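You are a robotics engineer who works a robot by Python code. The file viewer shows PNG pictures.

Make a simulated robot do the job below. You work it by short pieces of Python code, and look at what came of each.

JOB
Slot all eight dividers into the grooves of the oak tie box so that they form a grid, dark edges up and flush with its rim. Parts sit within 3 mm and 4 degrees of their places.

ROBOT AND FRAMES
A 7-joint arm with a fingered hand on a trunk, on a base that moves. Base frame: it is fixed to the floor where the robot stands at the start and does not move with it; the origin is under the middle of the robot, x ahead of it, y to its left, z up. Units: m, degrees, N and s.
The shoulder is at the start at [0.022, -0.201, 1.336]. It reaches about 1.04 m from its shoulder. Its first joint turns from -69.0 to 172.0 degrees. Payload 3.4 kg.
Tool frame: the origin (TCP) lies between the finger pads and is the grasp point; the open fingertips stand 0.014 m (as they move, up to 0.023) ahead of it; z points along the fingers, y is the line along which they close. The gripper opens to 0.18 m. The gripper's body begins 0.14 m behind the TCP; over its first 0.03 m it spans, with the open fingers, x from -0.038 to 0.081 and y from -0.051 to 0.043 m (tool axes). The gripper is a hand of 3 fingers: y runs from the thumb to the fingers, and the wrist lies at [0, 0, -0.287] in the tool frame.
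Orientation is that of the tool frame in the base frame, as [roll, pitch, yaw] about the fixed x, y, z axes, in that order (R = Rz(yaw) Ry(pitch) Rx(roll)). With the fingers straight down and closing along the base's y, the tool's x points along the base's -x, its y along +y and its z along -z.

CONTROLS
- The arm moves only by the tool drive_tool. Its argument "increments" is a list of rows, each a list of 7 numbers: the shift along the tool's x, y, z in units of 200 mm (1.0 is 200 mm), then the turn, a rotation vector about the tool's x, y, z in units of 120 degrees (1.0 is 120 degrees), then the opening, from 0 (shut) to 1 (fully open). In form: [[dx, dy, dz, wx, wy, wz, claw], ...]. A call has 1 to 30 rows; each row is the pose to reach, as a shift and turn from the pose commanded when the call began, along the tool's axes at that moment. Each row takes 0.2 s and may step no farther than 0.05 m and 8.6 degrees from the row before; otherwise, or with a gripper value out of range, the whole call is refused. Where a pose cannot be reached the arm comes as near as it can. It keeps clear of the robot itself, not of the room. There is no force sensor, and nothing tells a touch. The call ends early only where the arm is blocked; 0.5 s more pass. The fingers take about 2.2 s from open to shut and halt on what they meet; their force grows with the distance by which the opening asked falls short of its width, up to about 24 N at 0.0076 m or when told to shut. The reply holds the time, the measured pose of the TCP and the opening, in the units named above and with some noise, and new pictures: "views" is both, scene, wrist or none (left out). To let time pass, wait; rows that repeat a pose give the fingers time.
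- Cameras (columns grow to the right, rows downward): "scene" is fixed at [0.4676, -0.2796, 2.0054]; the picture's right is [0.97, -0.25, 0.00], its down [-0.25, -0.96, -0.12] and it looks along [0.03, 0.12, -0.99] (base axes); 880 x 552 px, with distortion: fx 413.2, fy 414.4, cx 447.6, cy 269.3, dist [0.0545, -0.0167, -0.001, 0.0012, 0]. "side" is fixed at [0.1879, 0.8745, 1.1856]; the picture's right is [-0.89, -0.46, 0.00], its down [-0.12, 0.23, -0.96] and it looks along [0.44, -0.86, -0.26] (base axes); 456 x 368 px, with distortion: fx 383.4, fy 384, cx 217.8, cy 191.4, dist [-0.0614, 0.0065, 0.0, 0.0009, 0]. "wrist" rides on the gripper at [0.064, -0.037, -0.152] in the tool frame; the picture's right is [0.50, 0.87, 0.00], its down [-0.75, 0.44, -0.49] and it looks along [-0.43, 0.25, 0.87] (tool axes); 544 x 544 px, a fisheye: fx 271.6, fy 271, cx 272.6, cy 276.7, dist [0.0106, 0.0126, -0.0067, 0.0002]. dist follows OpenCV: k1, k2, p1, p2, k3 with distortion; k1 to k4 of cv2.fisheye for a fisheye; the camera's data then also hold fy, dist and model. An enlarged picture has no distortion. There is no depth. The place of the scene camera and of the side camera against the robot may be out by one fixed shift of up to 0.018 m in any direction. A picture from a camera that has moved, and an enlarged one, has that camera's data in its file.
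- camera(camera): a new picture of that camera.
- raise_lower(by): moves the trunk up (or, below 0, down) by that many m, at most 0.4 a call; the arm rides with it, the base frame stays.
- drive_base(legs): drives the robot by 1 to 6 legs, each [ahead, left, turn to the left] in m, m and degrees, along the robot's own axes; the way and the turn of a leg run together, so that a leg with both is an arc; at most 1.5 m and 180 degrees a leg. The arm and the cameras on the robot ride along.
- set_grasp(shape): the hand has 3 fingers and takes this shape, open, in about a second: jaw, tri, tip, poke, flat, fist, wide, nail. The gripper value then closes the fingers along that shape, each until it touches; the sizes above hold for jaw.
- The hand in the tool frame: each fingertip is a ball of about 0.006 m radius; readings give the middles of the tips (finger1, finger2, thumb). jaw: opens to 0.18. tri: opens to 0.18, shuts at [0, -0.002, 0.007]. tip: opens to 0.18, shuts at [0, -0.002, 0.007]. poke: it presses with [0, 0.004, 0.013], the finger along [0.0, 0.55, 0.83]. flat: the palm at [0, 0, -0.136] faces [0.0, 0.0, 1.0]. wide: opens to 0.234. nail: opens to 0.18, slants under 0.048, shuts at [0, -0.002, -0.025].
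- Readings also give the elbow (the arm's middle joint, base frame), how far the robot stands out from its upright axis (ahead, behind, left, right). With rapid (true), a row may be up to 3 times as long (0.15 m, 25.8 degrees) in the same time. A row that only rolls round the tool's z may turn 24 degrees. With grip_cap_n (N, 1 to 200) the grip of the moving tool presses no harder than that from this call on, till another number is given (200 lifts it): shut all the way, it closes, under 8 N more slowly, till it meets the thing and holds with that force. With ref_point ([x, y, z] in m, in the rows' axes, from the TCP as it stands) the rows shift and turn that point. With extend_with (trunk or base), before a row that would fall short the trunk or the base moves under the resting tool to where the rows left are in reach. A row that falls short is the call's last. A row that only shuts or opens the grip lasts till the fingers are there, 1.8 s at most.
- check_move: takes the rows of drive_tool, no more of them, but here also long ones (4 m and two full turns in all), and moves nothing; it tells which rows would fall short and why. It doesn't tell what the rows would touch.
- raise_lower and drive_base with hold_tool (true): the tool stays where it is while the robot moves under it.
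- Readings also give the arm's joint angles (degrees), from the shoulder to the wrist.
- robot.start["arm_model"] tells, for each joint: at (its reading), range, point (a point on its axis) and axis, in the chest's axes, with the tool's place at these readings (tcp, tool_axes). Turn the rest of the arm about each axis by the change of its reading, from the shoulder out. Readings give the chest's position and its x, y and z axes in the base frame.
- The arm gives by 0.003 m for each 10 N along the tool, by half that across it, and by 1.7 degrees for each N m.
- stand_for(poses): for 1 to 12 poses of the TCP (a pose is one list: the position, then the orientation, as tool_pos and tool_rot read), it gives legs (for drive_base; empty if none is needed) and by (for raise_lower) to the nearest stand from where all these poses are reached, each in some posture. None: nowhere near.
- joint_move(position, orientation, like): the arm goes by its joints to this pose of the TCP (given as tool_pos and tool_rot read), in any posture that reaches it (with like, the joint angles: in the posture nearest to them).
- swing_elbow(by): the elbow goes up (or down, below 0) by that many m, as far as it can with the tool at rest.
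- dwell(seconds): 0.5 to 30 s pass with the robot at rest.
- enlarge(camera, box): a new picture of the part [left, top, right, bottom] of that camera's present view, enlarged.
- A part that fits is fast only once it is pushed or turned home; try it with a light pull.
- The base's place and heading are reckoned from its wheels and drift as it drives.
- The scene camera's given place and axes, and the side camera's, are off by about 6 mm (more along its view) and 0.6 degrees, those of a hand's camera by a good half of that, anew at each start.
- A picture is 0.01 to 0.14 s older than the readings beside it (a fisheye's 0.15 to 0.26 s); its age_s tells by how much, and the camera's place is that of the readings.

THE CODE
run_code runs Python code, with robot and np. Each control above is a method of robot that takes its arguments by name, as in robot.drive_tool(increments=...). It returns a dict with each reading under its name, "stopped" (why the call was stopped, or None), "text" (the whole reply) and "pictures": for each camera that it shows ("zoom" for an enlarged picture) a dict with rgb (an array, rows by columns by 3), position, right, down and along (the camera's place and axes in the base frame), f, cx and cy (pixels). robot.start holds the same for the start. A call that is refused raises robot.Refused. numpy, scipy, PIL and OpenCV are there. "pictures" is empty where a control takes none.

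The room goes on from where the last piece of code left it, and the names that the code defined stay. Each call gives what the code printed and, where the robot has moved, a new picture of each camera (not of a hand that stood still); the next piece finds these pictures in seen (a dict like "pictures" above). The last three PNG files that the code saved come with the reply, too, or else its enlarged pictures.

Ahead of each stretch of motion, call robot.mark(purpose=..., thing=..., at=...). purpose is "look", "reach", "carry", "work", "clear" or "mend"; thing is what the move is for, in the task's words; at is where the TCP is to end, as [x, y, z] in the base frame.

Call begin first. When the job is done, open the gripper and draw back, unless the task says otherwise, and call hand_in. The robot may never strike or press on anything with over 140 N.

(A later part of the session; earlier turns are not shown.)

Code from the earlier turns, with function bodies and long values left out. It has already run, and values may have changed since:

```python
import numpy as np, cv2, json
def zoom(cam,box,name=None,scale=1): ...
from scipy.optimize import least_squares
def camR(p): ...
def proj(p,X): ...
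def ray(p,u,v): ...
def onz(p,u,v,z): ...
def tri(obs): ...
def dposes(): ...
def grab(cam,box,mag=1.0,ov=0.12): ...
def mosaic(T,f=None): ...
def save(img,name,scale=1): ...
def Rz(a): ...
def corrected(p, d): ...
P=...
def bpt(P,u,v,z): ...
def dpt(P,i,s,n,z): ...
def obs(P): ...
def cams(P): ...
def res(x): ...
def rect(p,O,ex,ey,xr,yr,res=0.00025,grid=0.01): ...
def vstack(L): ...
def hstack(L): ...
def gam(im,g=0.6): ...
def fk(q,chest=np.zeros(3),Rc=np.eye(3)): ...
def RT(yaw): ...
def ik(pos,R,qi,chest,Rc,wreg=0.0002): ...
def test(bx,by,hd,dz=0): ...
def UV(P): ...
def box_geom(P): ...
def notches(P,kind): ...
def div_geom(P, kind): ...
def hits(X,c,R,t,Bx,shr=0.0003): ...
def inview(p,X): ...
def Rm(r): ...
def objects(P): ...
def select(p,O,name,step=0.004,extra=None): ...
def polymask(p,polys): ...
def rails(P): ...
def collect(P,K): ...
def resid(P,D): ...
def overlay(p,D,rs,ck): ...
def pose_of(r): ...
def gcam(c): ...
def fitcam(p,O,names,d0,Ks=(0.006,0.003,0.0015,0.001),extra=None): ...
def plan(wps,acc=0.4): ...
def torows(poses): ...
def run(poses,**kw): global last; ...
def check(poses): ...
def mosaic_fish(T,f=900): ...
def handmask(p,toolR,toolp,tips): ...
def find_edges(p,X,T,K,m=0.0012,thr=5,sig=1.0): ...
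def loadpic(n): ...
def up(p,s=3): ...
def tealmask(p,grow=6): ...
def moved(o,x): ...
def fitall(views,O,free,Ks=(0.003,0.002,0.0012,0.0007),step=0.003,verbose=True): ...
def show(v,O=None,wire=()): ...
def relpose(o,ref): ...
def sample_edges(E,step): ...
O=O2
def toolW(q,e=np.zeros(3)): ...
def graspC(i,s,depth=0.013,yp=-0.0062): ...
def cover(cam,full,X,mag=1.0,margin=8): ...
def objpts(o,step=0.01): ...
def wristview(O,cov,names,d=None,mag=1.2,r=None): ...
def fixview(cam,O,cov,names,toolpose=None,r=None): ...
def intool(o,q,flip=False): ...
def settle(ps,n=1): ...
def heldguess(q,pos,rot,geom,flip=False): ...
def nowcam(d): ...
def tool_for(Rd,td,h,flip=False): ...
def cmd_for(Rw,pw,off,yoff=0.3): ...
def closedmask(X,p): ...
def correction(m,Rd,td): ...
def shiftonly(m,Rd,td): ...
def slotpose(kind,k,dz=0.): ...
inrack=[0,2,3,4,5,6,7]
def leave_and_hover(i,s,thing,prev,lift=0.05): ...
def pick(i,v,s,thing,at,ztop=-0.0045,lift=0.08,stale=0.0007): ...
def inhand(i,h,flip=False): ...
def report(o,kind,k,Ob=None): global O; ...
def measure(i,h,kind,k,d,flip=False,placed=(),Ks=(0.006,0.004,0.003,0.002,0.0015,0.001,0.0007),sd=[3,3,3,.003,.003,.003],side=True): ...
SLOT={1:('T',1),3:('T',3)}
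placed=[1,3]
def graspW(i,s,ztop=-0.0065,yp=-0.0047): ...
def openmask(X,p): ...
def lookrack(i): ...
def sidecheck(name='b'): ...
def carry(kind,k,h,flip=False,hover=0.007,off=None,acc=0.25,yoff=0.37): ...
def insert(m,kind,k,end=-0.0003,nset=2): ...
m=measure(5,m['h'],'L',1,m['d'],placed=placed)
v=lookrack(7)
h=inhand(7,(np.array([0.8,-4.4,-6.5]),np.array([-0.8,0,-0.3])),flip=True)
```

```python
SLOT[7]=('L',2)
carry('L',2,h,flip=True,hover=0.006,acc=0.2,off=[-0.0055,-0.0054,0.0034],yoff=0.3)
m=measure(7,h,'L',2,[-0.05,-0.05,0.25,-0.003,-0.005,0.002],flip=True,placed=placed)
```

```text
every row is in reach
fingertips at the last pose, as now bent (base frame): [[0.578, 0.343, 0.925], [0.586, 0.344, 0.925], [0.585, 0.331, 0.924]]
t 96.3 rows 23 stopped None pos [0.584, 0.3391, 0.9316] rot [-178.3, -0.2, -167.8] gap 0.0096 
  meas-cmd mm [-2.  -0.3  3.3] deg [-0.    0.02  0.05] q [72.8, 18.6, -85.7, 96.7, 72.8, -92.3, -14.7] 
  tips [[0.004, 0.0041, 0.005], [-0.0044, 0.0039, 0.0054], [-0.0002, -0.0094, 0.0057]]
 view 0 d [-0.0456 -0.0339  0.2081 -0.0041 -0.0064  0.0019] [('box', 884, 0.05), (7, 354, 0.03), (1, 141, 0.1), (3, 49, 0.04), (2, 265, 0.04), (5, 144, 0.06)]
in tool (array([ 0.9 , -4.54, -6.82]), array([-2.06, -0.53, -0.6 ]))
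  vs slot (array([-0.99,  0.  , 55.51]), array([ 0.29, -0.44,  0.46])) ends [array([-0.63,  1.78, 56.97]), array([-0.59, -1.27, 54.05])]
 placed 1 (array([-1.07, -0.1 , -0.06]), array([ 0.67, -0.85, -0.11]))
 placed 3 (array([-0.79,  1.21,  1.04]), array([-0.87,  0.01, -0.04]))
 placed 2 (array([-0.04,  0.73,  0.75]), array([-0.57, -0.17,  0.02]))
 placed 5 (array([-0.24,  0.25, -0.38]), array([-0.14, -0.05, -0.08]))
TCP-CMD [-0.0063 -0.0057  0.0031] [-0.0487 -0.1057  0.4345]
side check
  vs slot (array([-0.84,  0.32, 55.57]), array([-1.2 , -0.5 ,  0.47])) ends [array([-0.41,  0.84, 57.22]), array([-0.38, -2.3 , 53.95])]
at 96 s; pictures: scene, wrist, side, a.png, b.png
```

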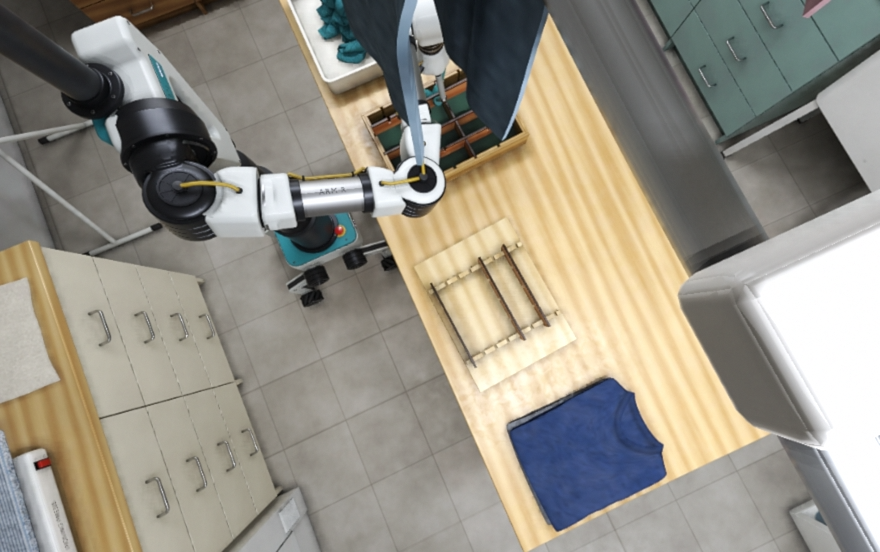

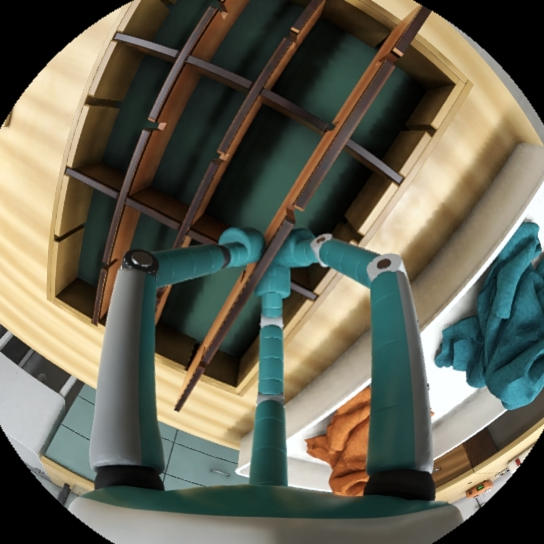

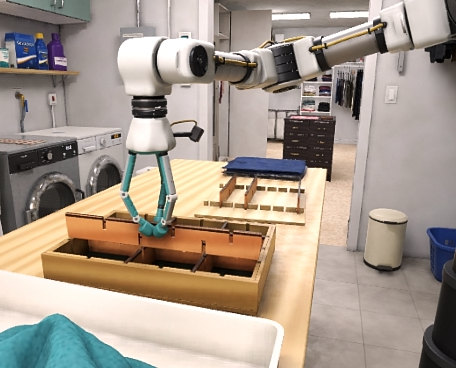

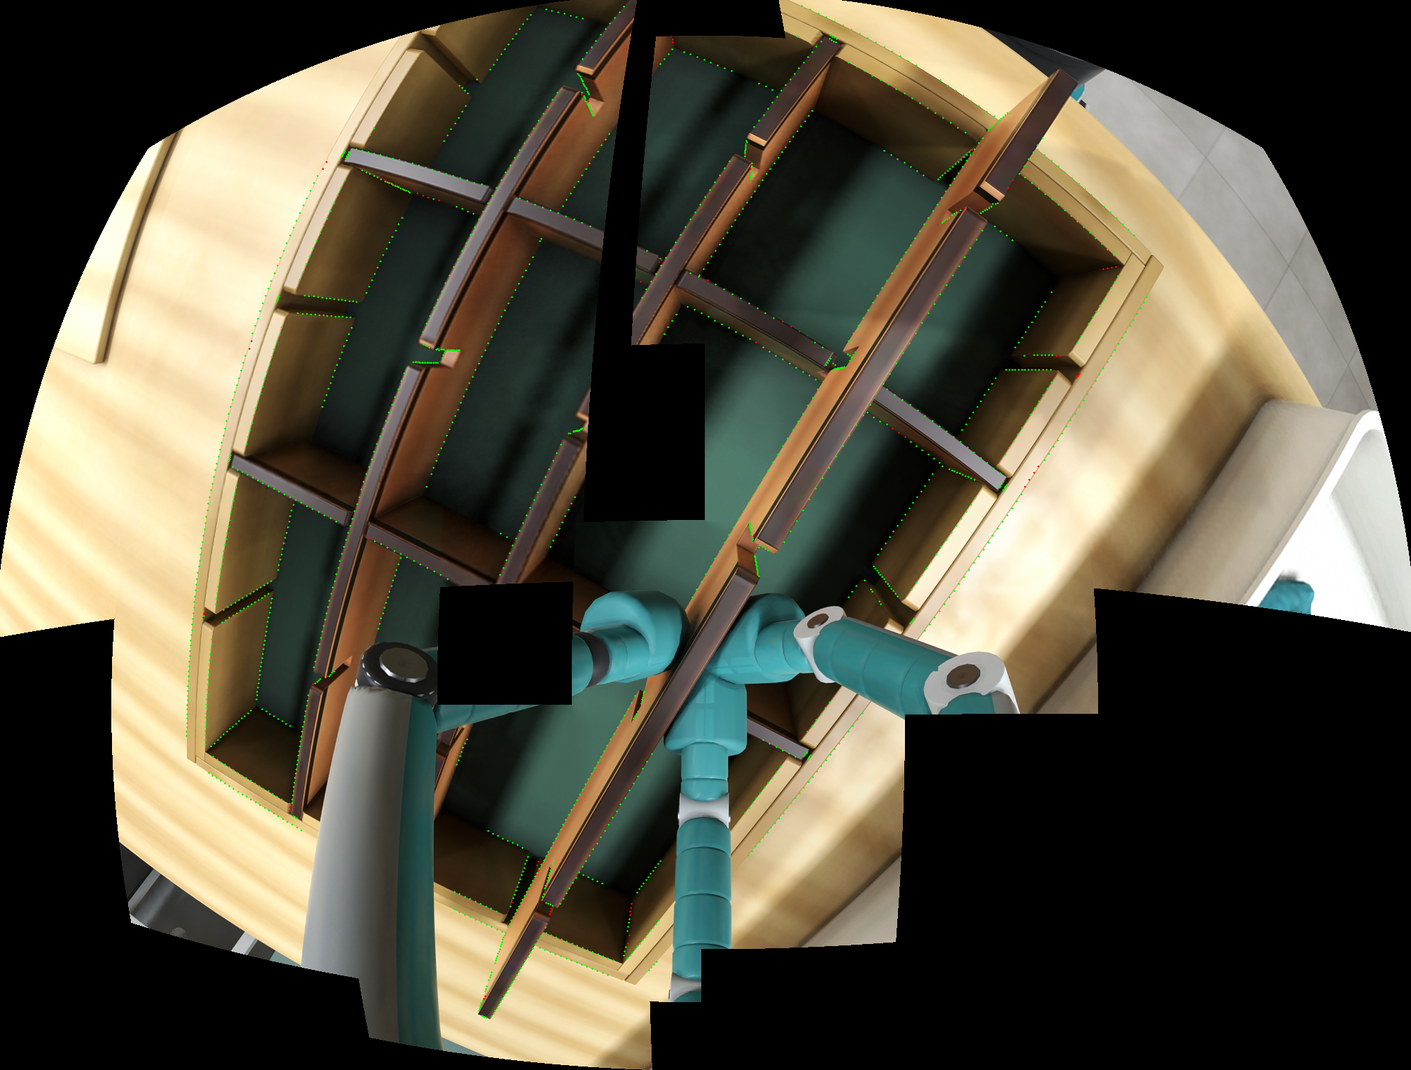

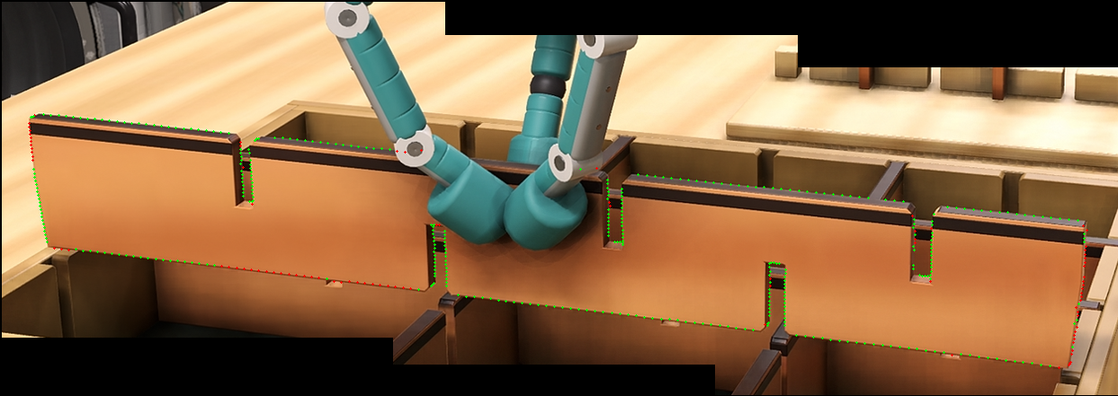

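```python
insert(m,'L',2,nset=1)
m=measure(7,m['h'],'L',2,m['d'],flip=True,placed=placed)
```

```text
t 99.7 rows 13 stopped None pos [0.5839, 0.3398, 0.8748] rot [-177.9, -0.5, -168.4] gap 0.0102 
  meas-cmd mm [-3.   0.3  2.3] deg [-0.08 -0.13 -0.09] q [68.8, 17.3, -88.2, 92.2, 68.9, -88.3, -16.3] 
  tips [[0.004, 0.0041, 0.005], [-0.0047, 0.0046, 0.0053], [-0.0002, -0.0094, 0.0057]]
 view 0 d [ 0.0003 -0.0417  0.241  -0.0031 -0.0055  0.0023] [('box', 677, 0.04), (7, 295, 0.04), (1, 98, 0.1), (3, 56, 0.03), (2, 215, 0.04), (5, 22, 0.02)]
in tool (array([ 0.93, -4.46, -7.07]), array([-1.81, -0.52, -0.66]))
  vs slot (array([0.03, 0.23, 0.49]), array([-0.26, -0.03, -0.  ])) ends [array([ 0.06, -0.01,  0.6 ]), array([0.06, 0.01, 0.39])]
 placed 1 (array([ 0.98,  1.05, -5.36]), array([ 0.28, -0.01, -0.05]))
 placed 3 (array([0.11, 2.12, 2.21]), array([ 0.52, -0.32,  0.19]))
 placed 2 (array([ 0.07,  0.3 , -0.21]), array([-0.45, -0.34,  0.09]))
 placed 5 (array([ 0.  ,  0.48, -0.01]), array([-0.05, -0.01, -0.  ]))
TCP-CMD [-0.0063 -0.0055  0.0036] [-0.0447 -0.1507  0.3751]
side check
  vs slot (array([0.05, 0.41, 0.47]), array([-0.84, -0.02, -0.04])) ends [array([ 0.08, -0.46,  0.54]), array([ 0.07, -0.2 ,  0.4 ])]
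at 100 s; pictures: scene, wrist, side, a.png, b.png
```

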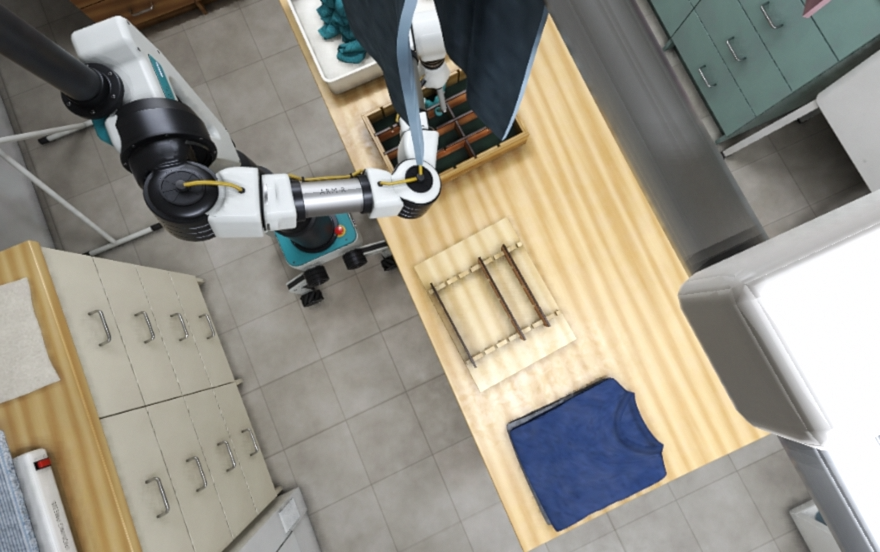

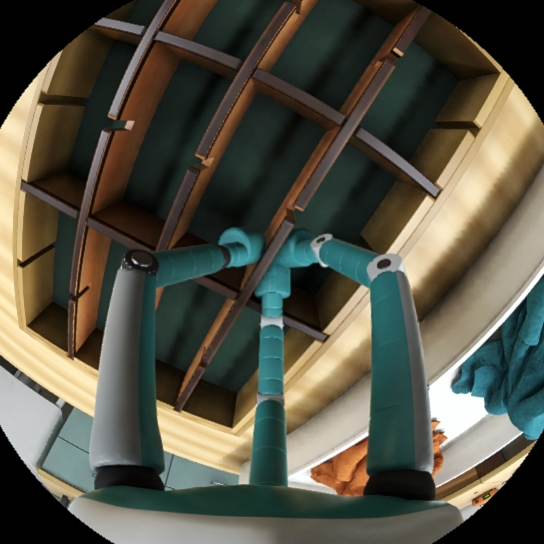

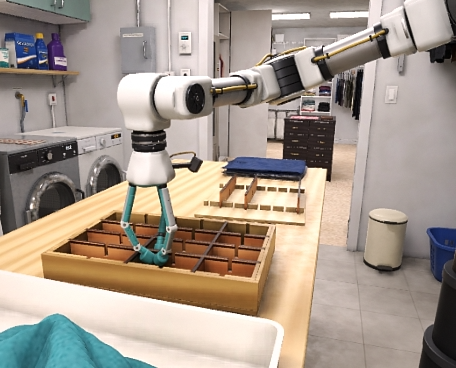

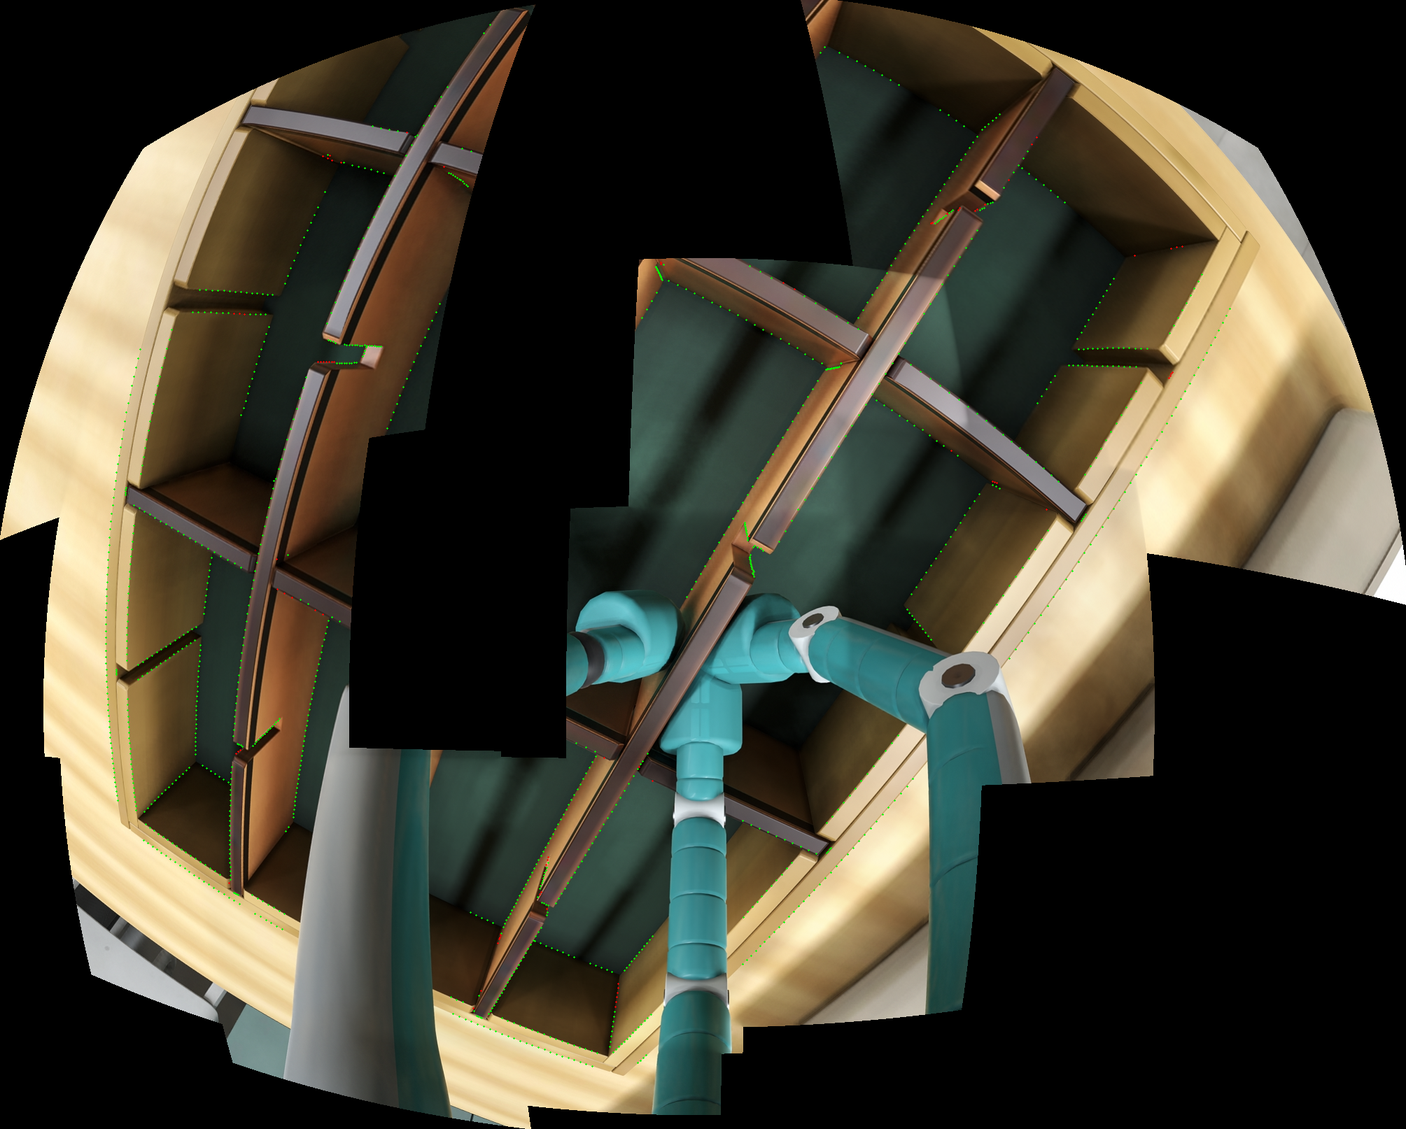

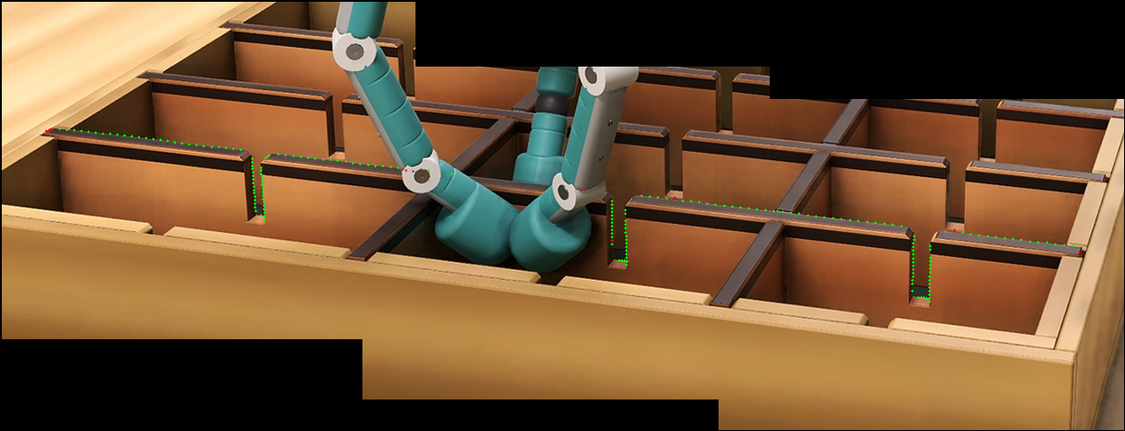

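```python
O[7]=(*slotpose('L',2),O[7][2]); placed.append(7); inrack.remove(7)
def graspW(i,s,ztop=-0.0035,yp=-0.0047):
    Rd,td,_=O[i]; x=Rd[:,0]*(-1 if i==7 else 1); R=RT(np.degrees(np.arctan2(x[1],x[0])))
    return R,td+R[:,0]*s-R[:,1]*yp+[0,0,ztop+0.0012]
r=leave_and_hover(6,0.0,'first short divider with bottom notches','third long divider')
v=lookrack(6)
sidecheck()
```

```text
t 101.0 rows 1 stopped None pos [0.5835, 0.3395, 0.8741] rot [-177.9, -0.5, -168.4] gap 0.0182 
  meas-cmd mm [-3.4 -0.   1.6] deg [-0.08 -0.13 -0.09] q [68.7, 17.3, -88.2, 92.2, 68.9, -88.3, -16.3] 
  tips [[0.009, 0.0077, 0.0051], [-0.0067, 0.0078, 0.0048], [-0.0002, -0.0129, 0.0061]]
t 105.6 rows 20 stopped None pos [0.6994, -0.2258, 0.905] rot [-179.9, -0.3, 103.7] gap 0.0198 
  meas-cmd mm [-1.4 -0.5  0.4] deg [0.27 0.17 0.07] q [64.5, 63.3, -73.6, 76.8, 80.4, -80.7, 9.0] 
  tips [[0.0135, 0.0076, 0.0067], [-0.0144, 0.009, 0.0072], [-0.0006, -0.0165, 0.0079]]
 view 0 d [-0.0747 -0.2685  0.243   0.0013 -0.0029  0.0012] [(0, 183, 0.06), (4, 178, 0.03), (6, 199, 0.06)]
in tool (array([-0.92, -3.73, 26.21]), array([-0.24, -0.16,  0.12])) TCP-CMD [-0.0006 -0.0024  0.0015] TCP-read [ 0.0008 -0.0019  0.0011]
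 view 0 d [-0.2397  0.4628 -0.3144 -0.0047 -0.0031 -0.0068] [('box', 857, 0.08), (1, 118, 0.06), (3, 128, 0.04), (2, 230, 0.03), (5, 238, 0.05), (7, 235, 0.06)]
1  vs slot (array([-0.03,  0.63, -0.17]), array([-1.21,  0.21, -0.15])) ends [array([-0.21, -0.74, -0.61]), array([-0.21, -0.09,  0.3 ])]
3  vs slot (array([0.01, 0.03, 0.11]), array([ 0.13,  0.05, -0.04])) ends [array([-0.04,  0.05, -0.01]), array([-0.04,  0.23,  0.23])]
2  vs slot (array([0.12, 0.6 , 0.38]), array([-0.96, -0.07,  0.01])) ends [array([ 0.18, -0.21,  0.61]), array([ 0.18, -0.27,  0.16])]
5  vs slot (array([0.34, 0.54, 0.26]), array([-1.08, -0.06, -0.  ])) ends [array([ 0.39, -0.4 ,  0.48]), array([ 0.39, -0.4 ,  0.07])]
7  vs slot (array([0.15, 0.04, 0.3 ]), array([-0.63, -0.05,  0.  ])) ends [array([ 0.19, -0.5 ,  0.48]), array([ 0.19, -0.51,  0.13])]
at 106 s; pictures: scene, wrist, side, a.png, b.png
```

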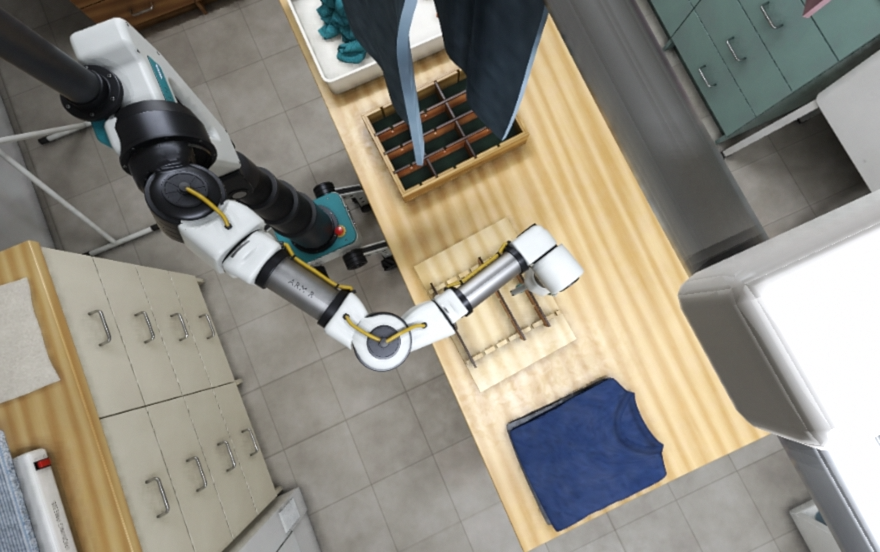

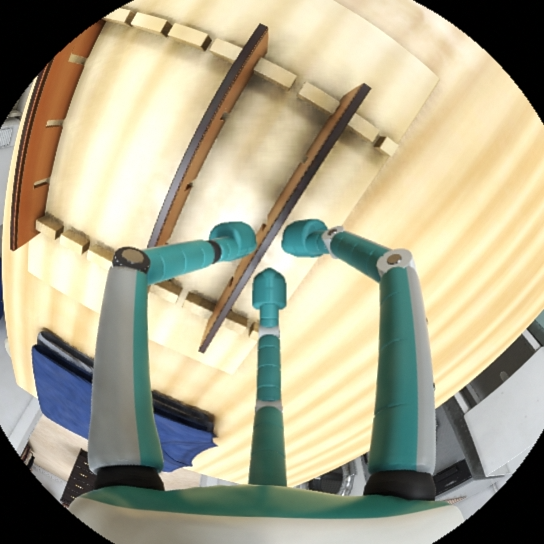

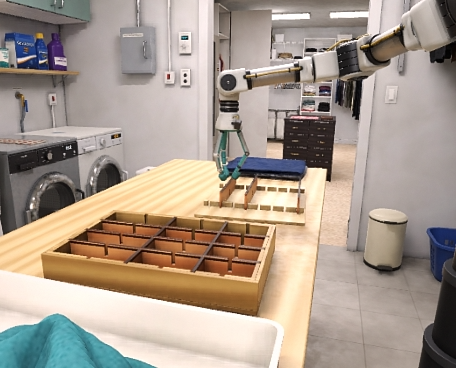

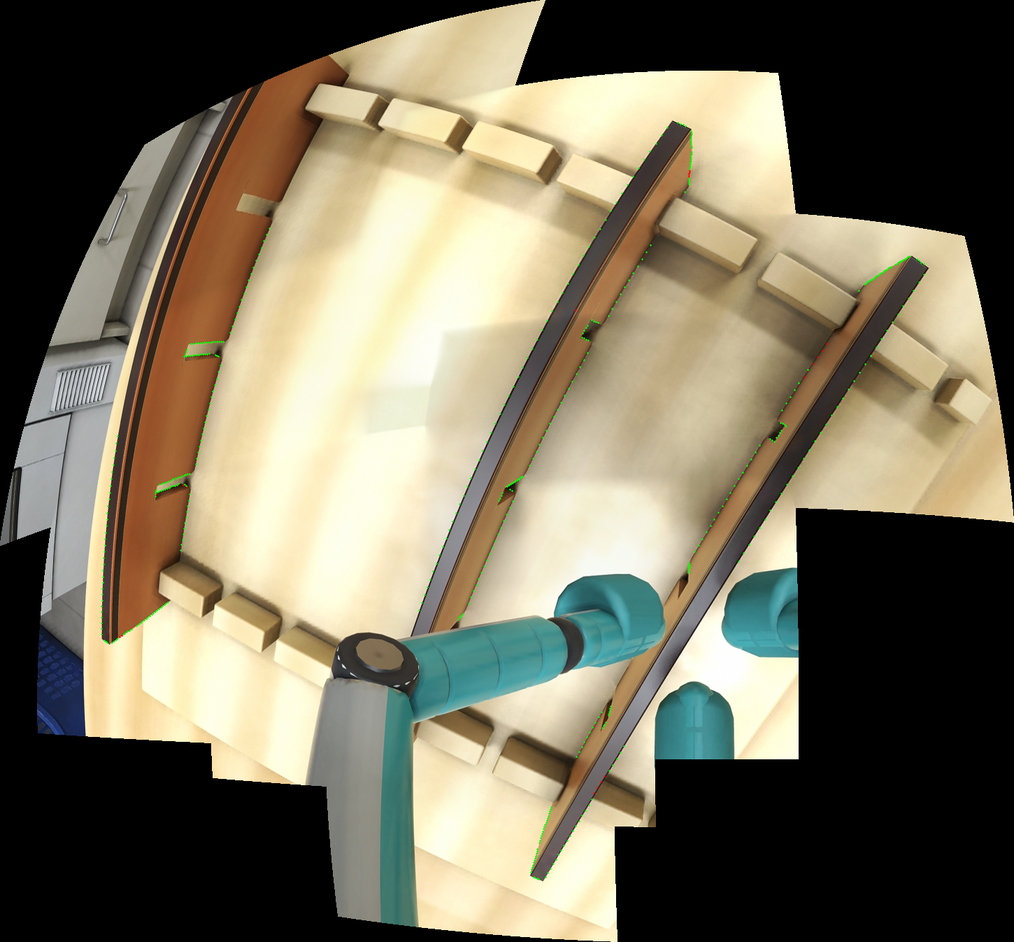

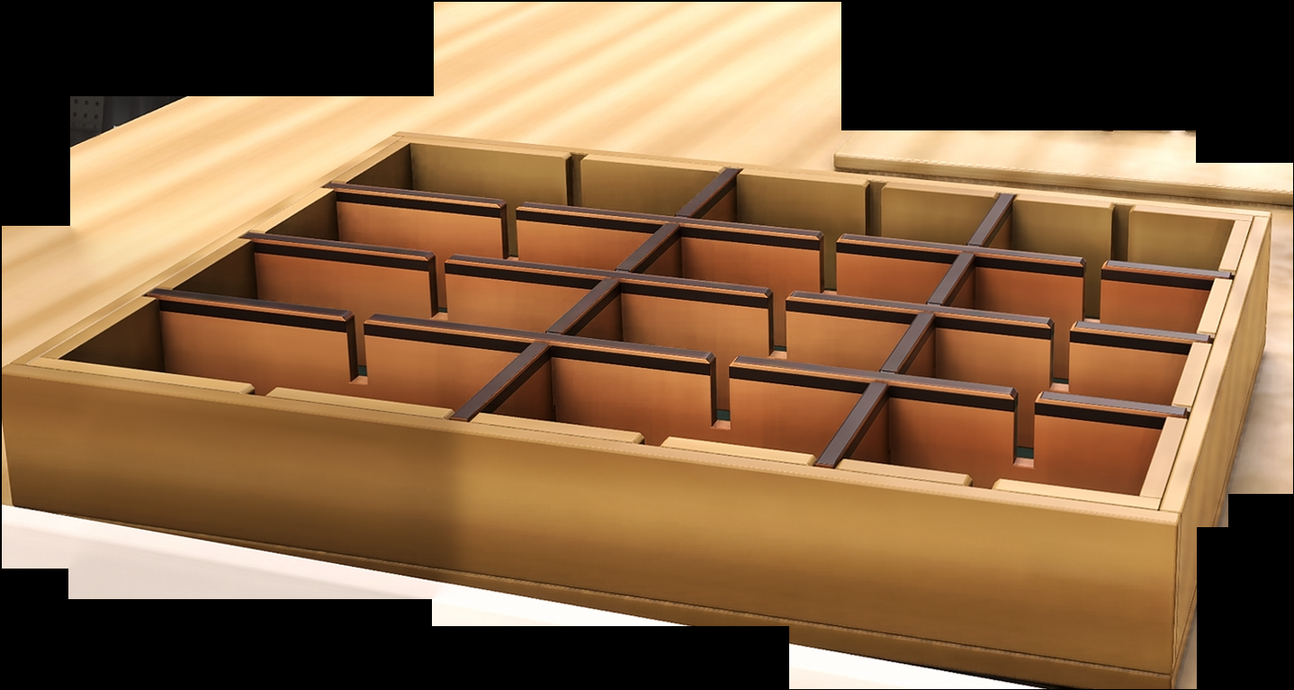

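```python
pick(6,v,0.0,'first short divider with bottom notches',bpt(P,P['u5'],0,0)+[0.002,0.005,0.017],ztop=-0.004,stale=0.0)
h=inhand(6,(np.array([-0.5,-4.4,-3.7]),np.array([-0.8,0,-0.3])))
```

```text
t 108.0 rows 5 stopped None pos [0.7019, -0.2248, 0.8774] rot [179.7, -0.1, 103.7] gap 0.0102 
  meas-cmd mm [-0.   1.1  1.8] deg [ 0.31 -0.14  0.19] q [62.2, 62.1, -73.9, 74.9, 79.5, -77.7, 8.5] 
  tips [[0.0039, 0.0041, 0.0046], [-0.0043, 0.0044, 0.0045], [0.0001, -0.0096, 0.0066]]
t 110.5 rows 9 stopped None pos [0.7017, -0.2255, 0.9581] rot [179.7, -0.1, 103.7] gap 0.0093 
  meas-cmd mm [-0.2  0.4  2.5] deg [ 0.31 -0.14  0.19] q [67.3, 65.1, -70.5, 80.0, 80.6, -86.5, 9.9] 
  tips [[0.0019, 0.0035, 0.0057], [-0.0064, 0.001, 0.0057], [0.0006, -0.011, 0.0069]]
in tool (array([-0.53, -4.41, -4.86]), array([-2.2 , -0.51, -0.4 ])) 37 0.20989501848457306
at 110 s; pictures: scene, wrist, side, a.png
```

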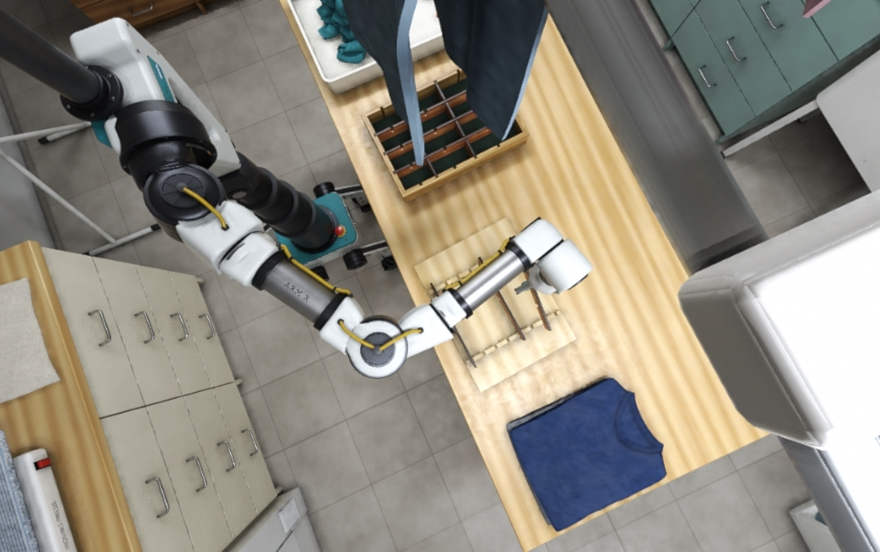

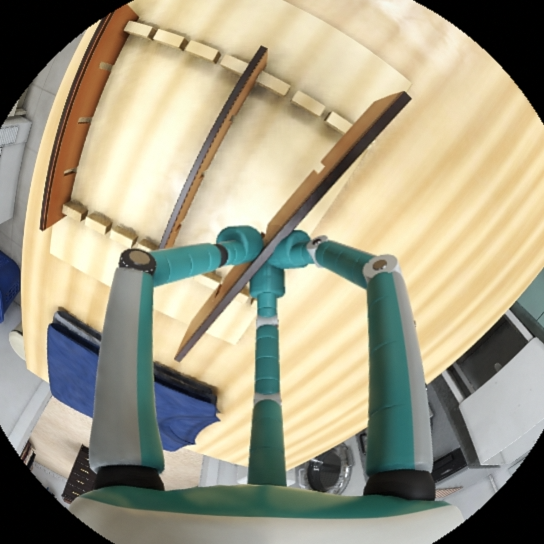

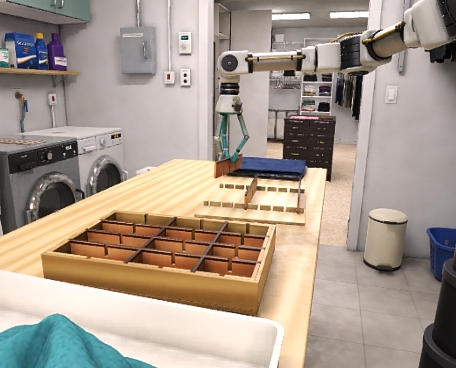

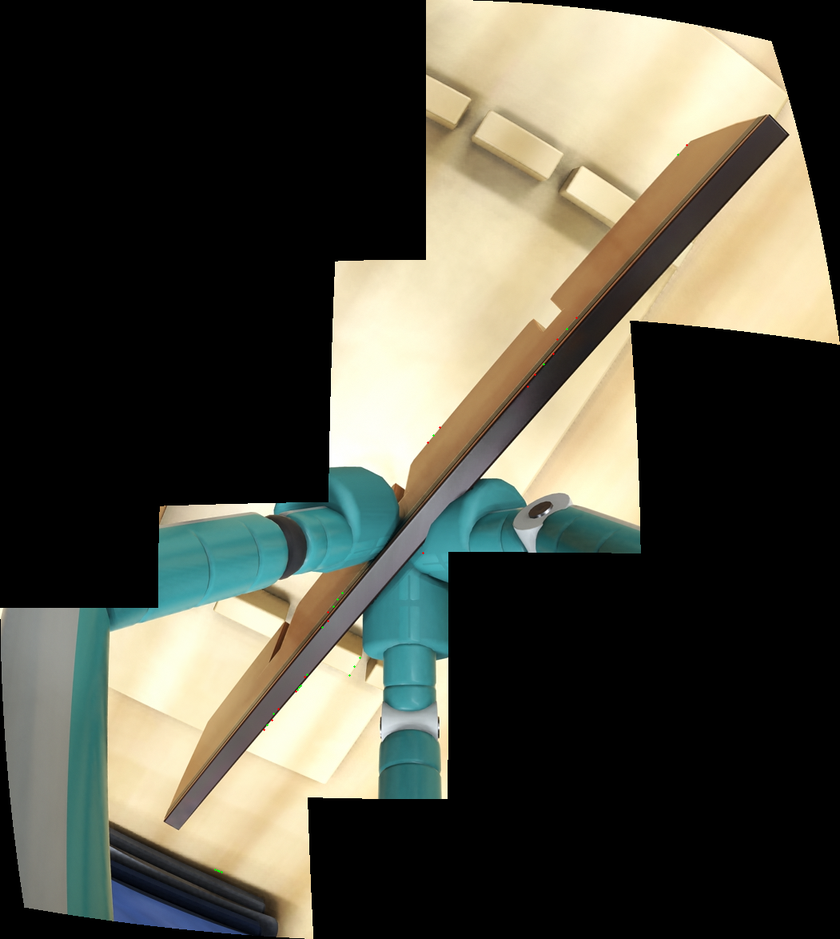

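```python
d=np.array([-0.1,0,0.25,0.002,-0.0035,0.0]); q=nowcam(d)
full=q
pts=[((0.128,0.003,0),(404,91.5)),((0.128,-0.003,0),(411.5,98)),((-0.128,0.003,0),(174.5,358)),((-0.128,-0.003,0),(179.5,361)),((0.125,0.003,-0.05),(376,101))]
def f(x):
    o=heldguess(q,x[:3],x[3:],None); return np.r_[np.ravel([proj(q,o[1]+o[0]@np.array(a))[0]-b for a,b in pts]),(x[:3]-[-0.5,-4.4,-3.7])/5,x[3:]/20]
s=least_squares(f,[-0.5,-4.4,-3.7,0,0,10]); print(s.x,s.fun[:10])
h=inhand(6,(s.x[:3],s.x[3:]))
zoom('wrist',[215,200,325,310],'b',1.6)
zoom('side',[195,128,271,189],'c',2.2)
```

```text
[-3.5442 -7.2182 -3.2557 -3.6268  4.452   7.3758] [-0.0946 -1.0224  0.4989  0.6842 -0.2954 -0.2705  0.4461  0.1228 -0.4688  0.4751]
in tool (array([-1.66, -6.31, -2.66]), array([-2.05,  2.78,  7.65])) 246 0.0162417067319982
at 110 s; pictures: a.png, b.png, c.png
```

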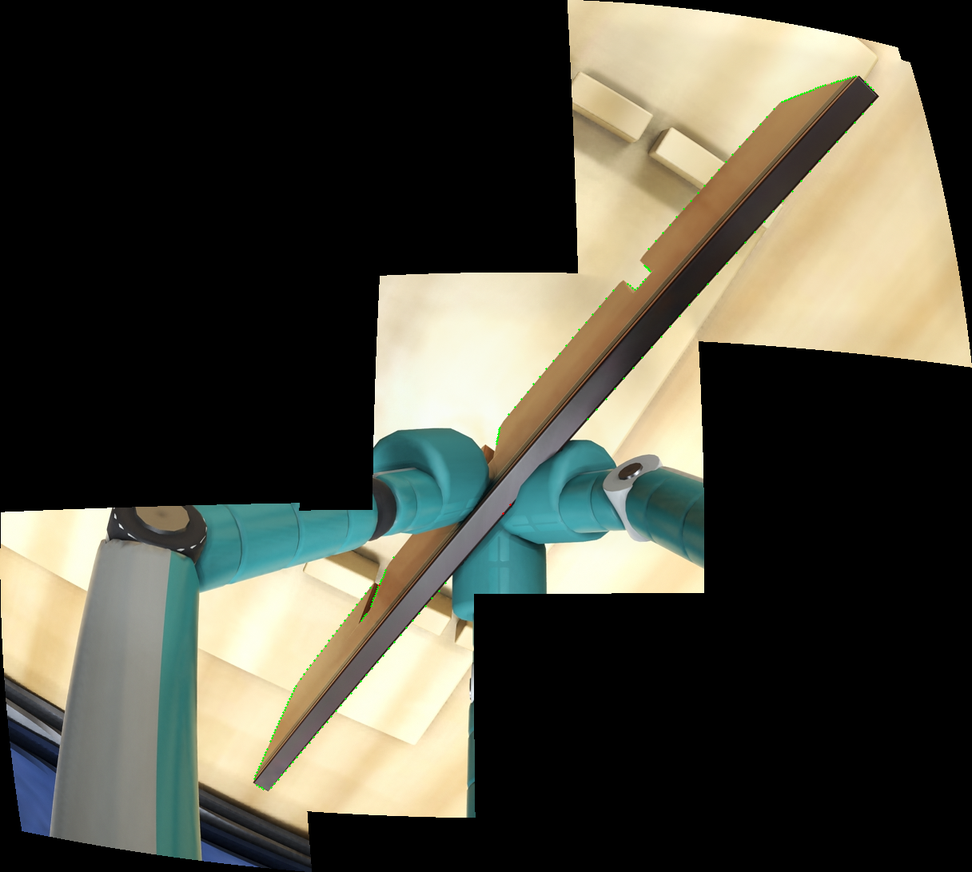

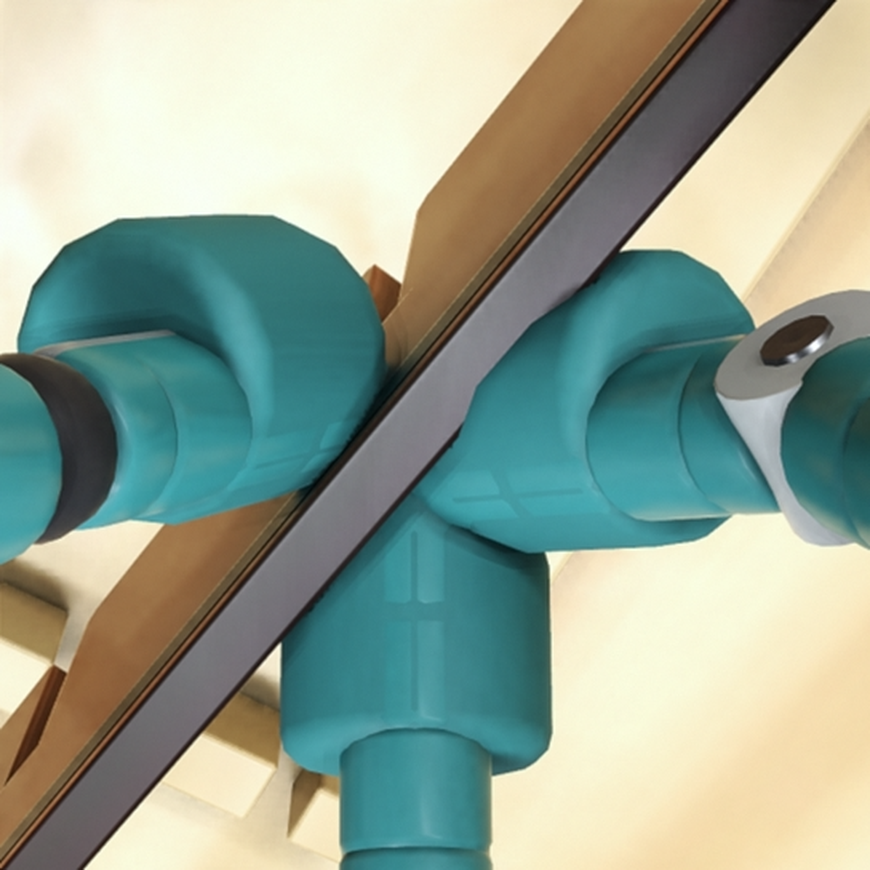

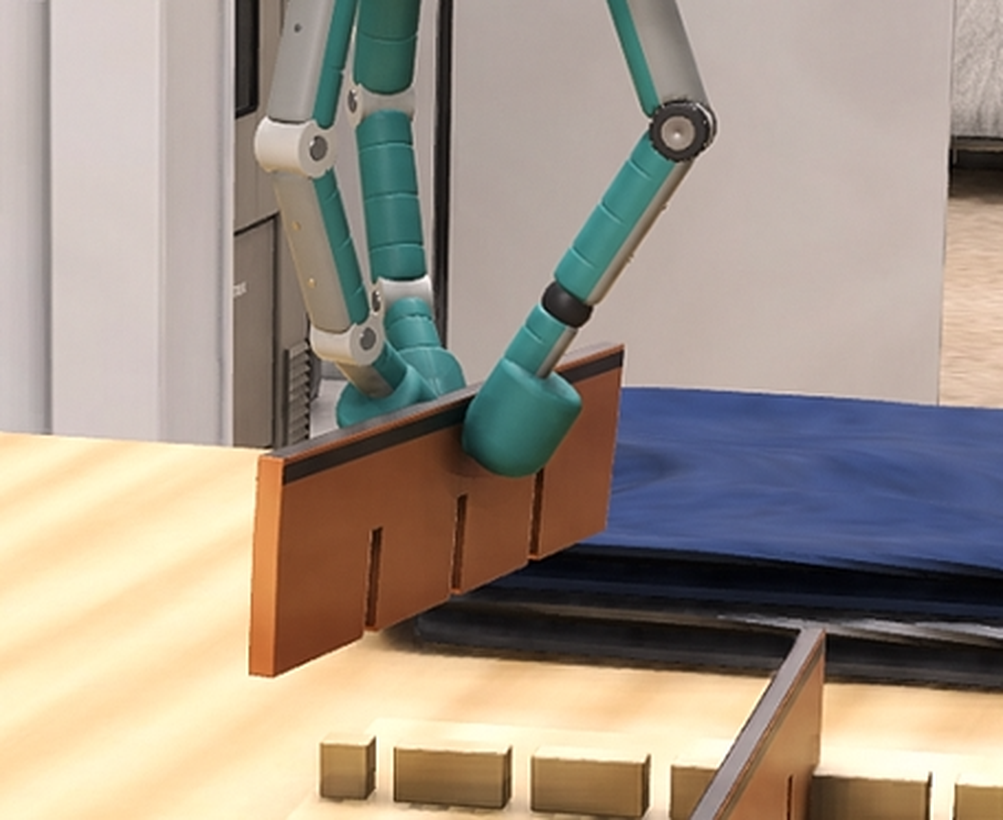

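```python
zs=mosaic(grab('side',[195,140,271,195])); zs['mask']&=~tealmask(zs,3)
cs=robot.camera(camera='side')['pictures']['side']; cw=robot.camera(camera='wrist')['pictures']['wrist']; cc=robot.camera(camera='scene')['pictures']['scene']; print(cs['age_s'],cw['age_s'],cc['age_s'])
zc=zoom('side',[195,128,271,189]); qs=corrected(zc,gcam('si'))
Rw,pw=pose_of(last); Rw=Rz(0.25)@Rw; pw=pw+[0.001,-0.002,0.0005]
pts=[((0.128,0.003,0),(284,461)),((0.128,-0.003,0),(258,457)),((0.125,0.003,-0.05),(273,677)),((0.125,-0.003,-0.05),(250,674)),((-0.128,0.003,0),(625,346)),((-0.125,0.003,-0.05),(606,529))]
def held(x): return (Rw@Rm(x[3:])@Rm([180,0,0]),pw+Rw@x[:3]/1000,O[6][2])
def f(x):
    o=held(x); return np.r_[np.ravel([proj(qs,o[1]+o[0]@np.array(a))[0]-np.array(b)/2.2 for a,b in pts]),(x[:3]-h[0])/1.5]
s=least_squares(f,np.r_[h[0],h[1]]); print(s.x,s.fun[:12])
zoom('scene',[480,225,620,335],'a',1.3)
```

```text
0.049 0.215 0.042
[-2.4005 -8.0692 -2.2382 -2.3079  2.8984  7.8485] [-0.0909 -0.9786  0.1904 -0.5988  0.2978  0.9506 -0.6326  0.7186 -0.2139 -0.8554  0.0046  0.6839]
at 110 s; pictures: a.png
```

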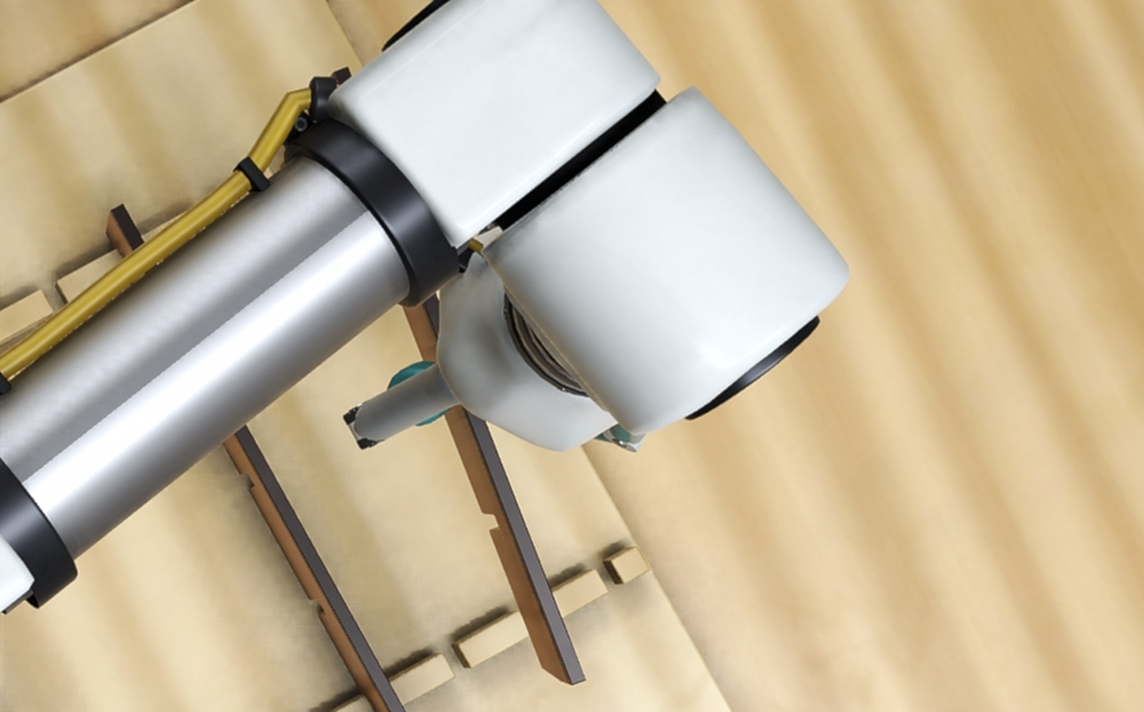

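```python
SLOT[6]=('B',4)
carry('B',4,h,hover=0.011,acc=0.18,off=[-0.0027,-0.004,0.0035],yoff=0.45)
h2=inhand(6,h)
```

```text
every row is in reach
fingertips at the last pose, as now bent (base frame): [[0.706, 0.304, 0.934], [0.707, 0.296, 0.933], [0.693, 0.297, 0.933]]
t 115.2 rows 22 stopped None pos [0.7031, 0.3014, 0.9391] rot [-178.1, 2.5, 109.9] gap 0.0093 
  meas-cmd mm [-3.9  0.8  1.7] deg [ 0.24 -0.26 -0.07] q [74.4, 13.5, -80.4, 70.4, 72.9, -93.1, 45.8] 
  tips [[0.0021, 0.0009, 0.0038], [-0.0064, 0.001, 0.0057], [0.0001, -0.012, 0.008]]
in tool (array([-2.18, -7.74, -2.44]), array([-2.72,  6.06,  5.93])) 241 0.03847723961386868
at 115 s; pictures: scene, wrist, side, a.png
```

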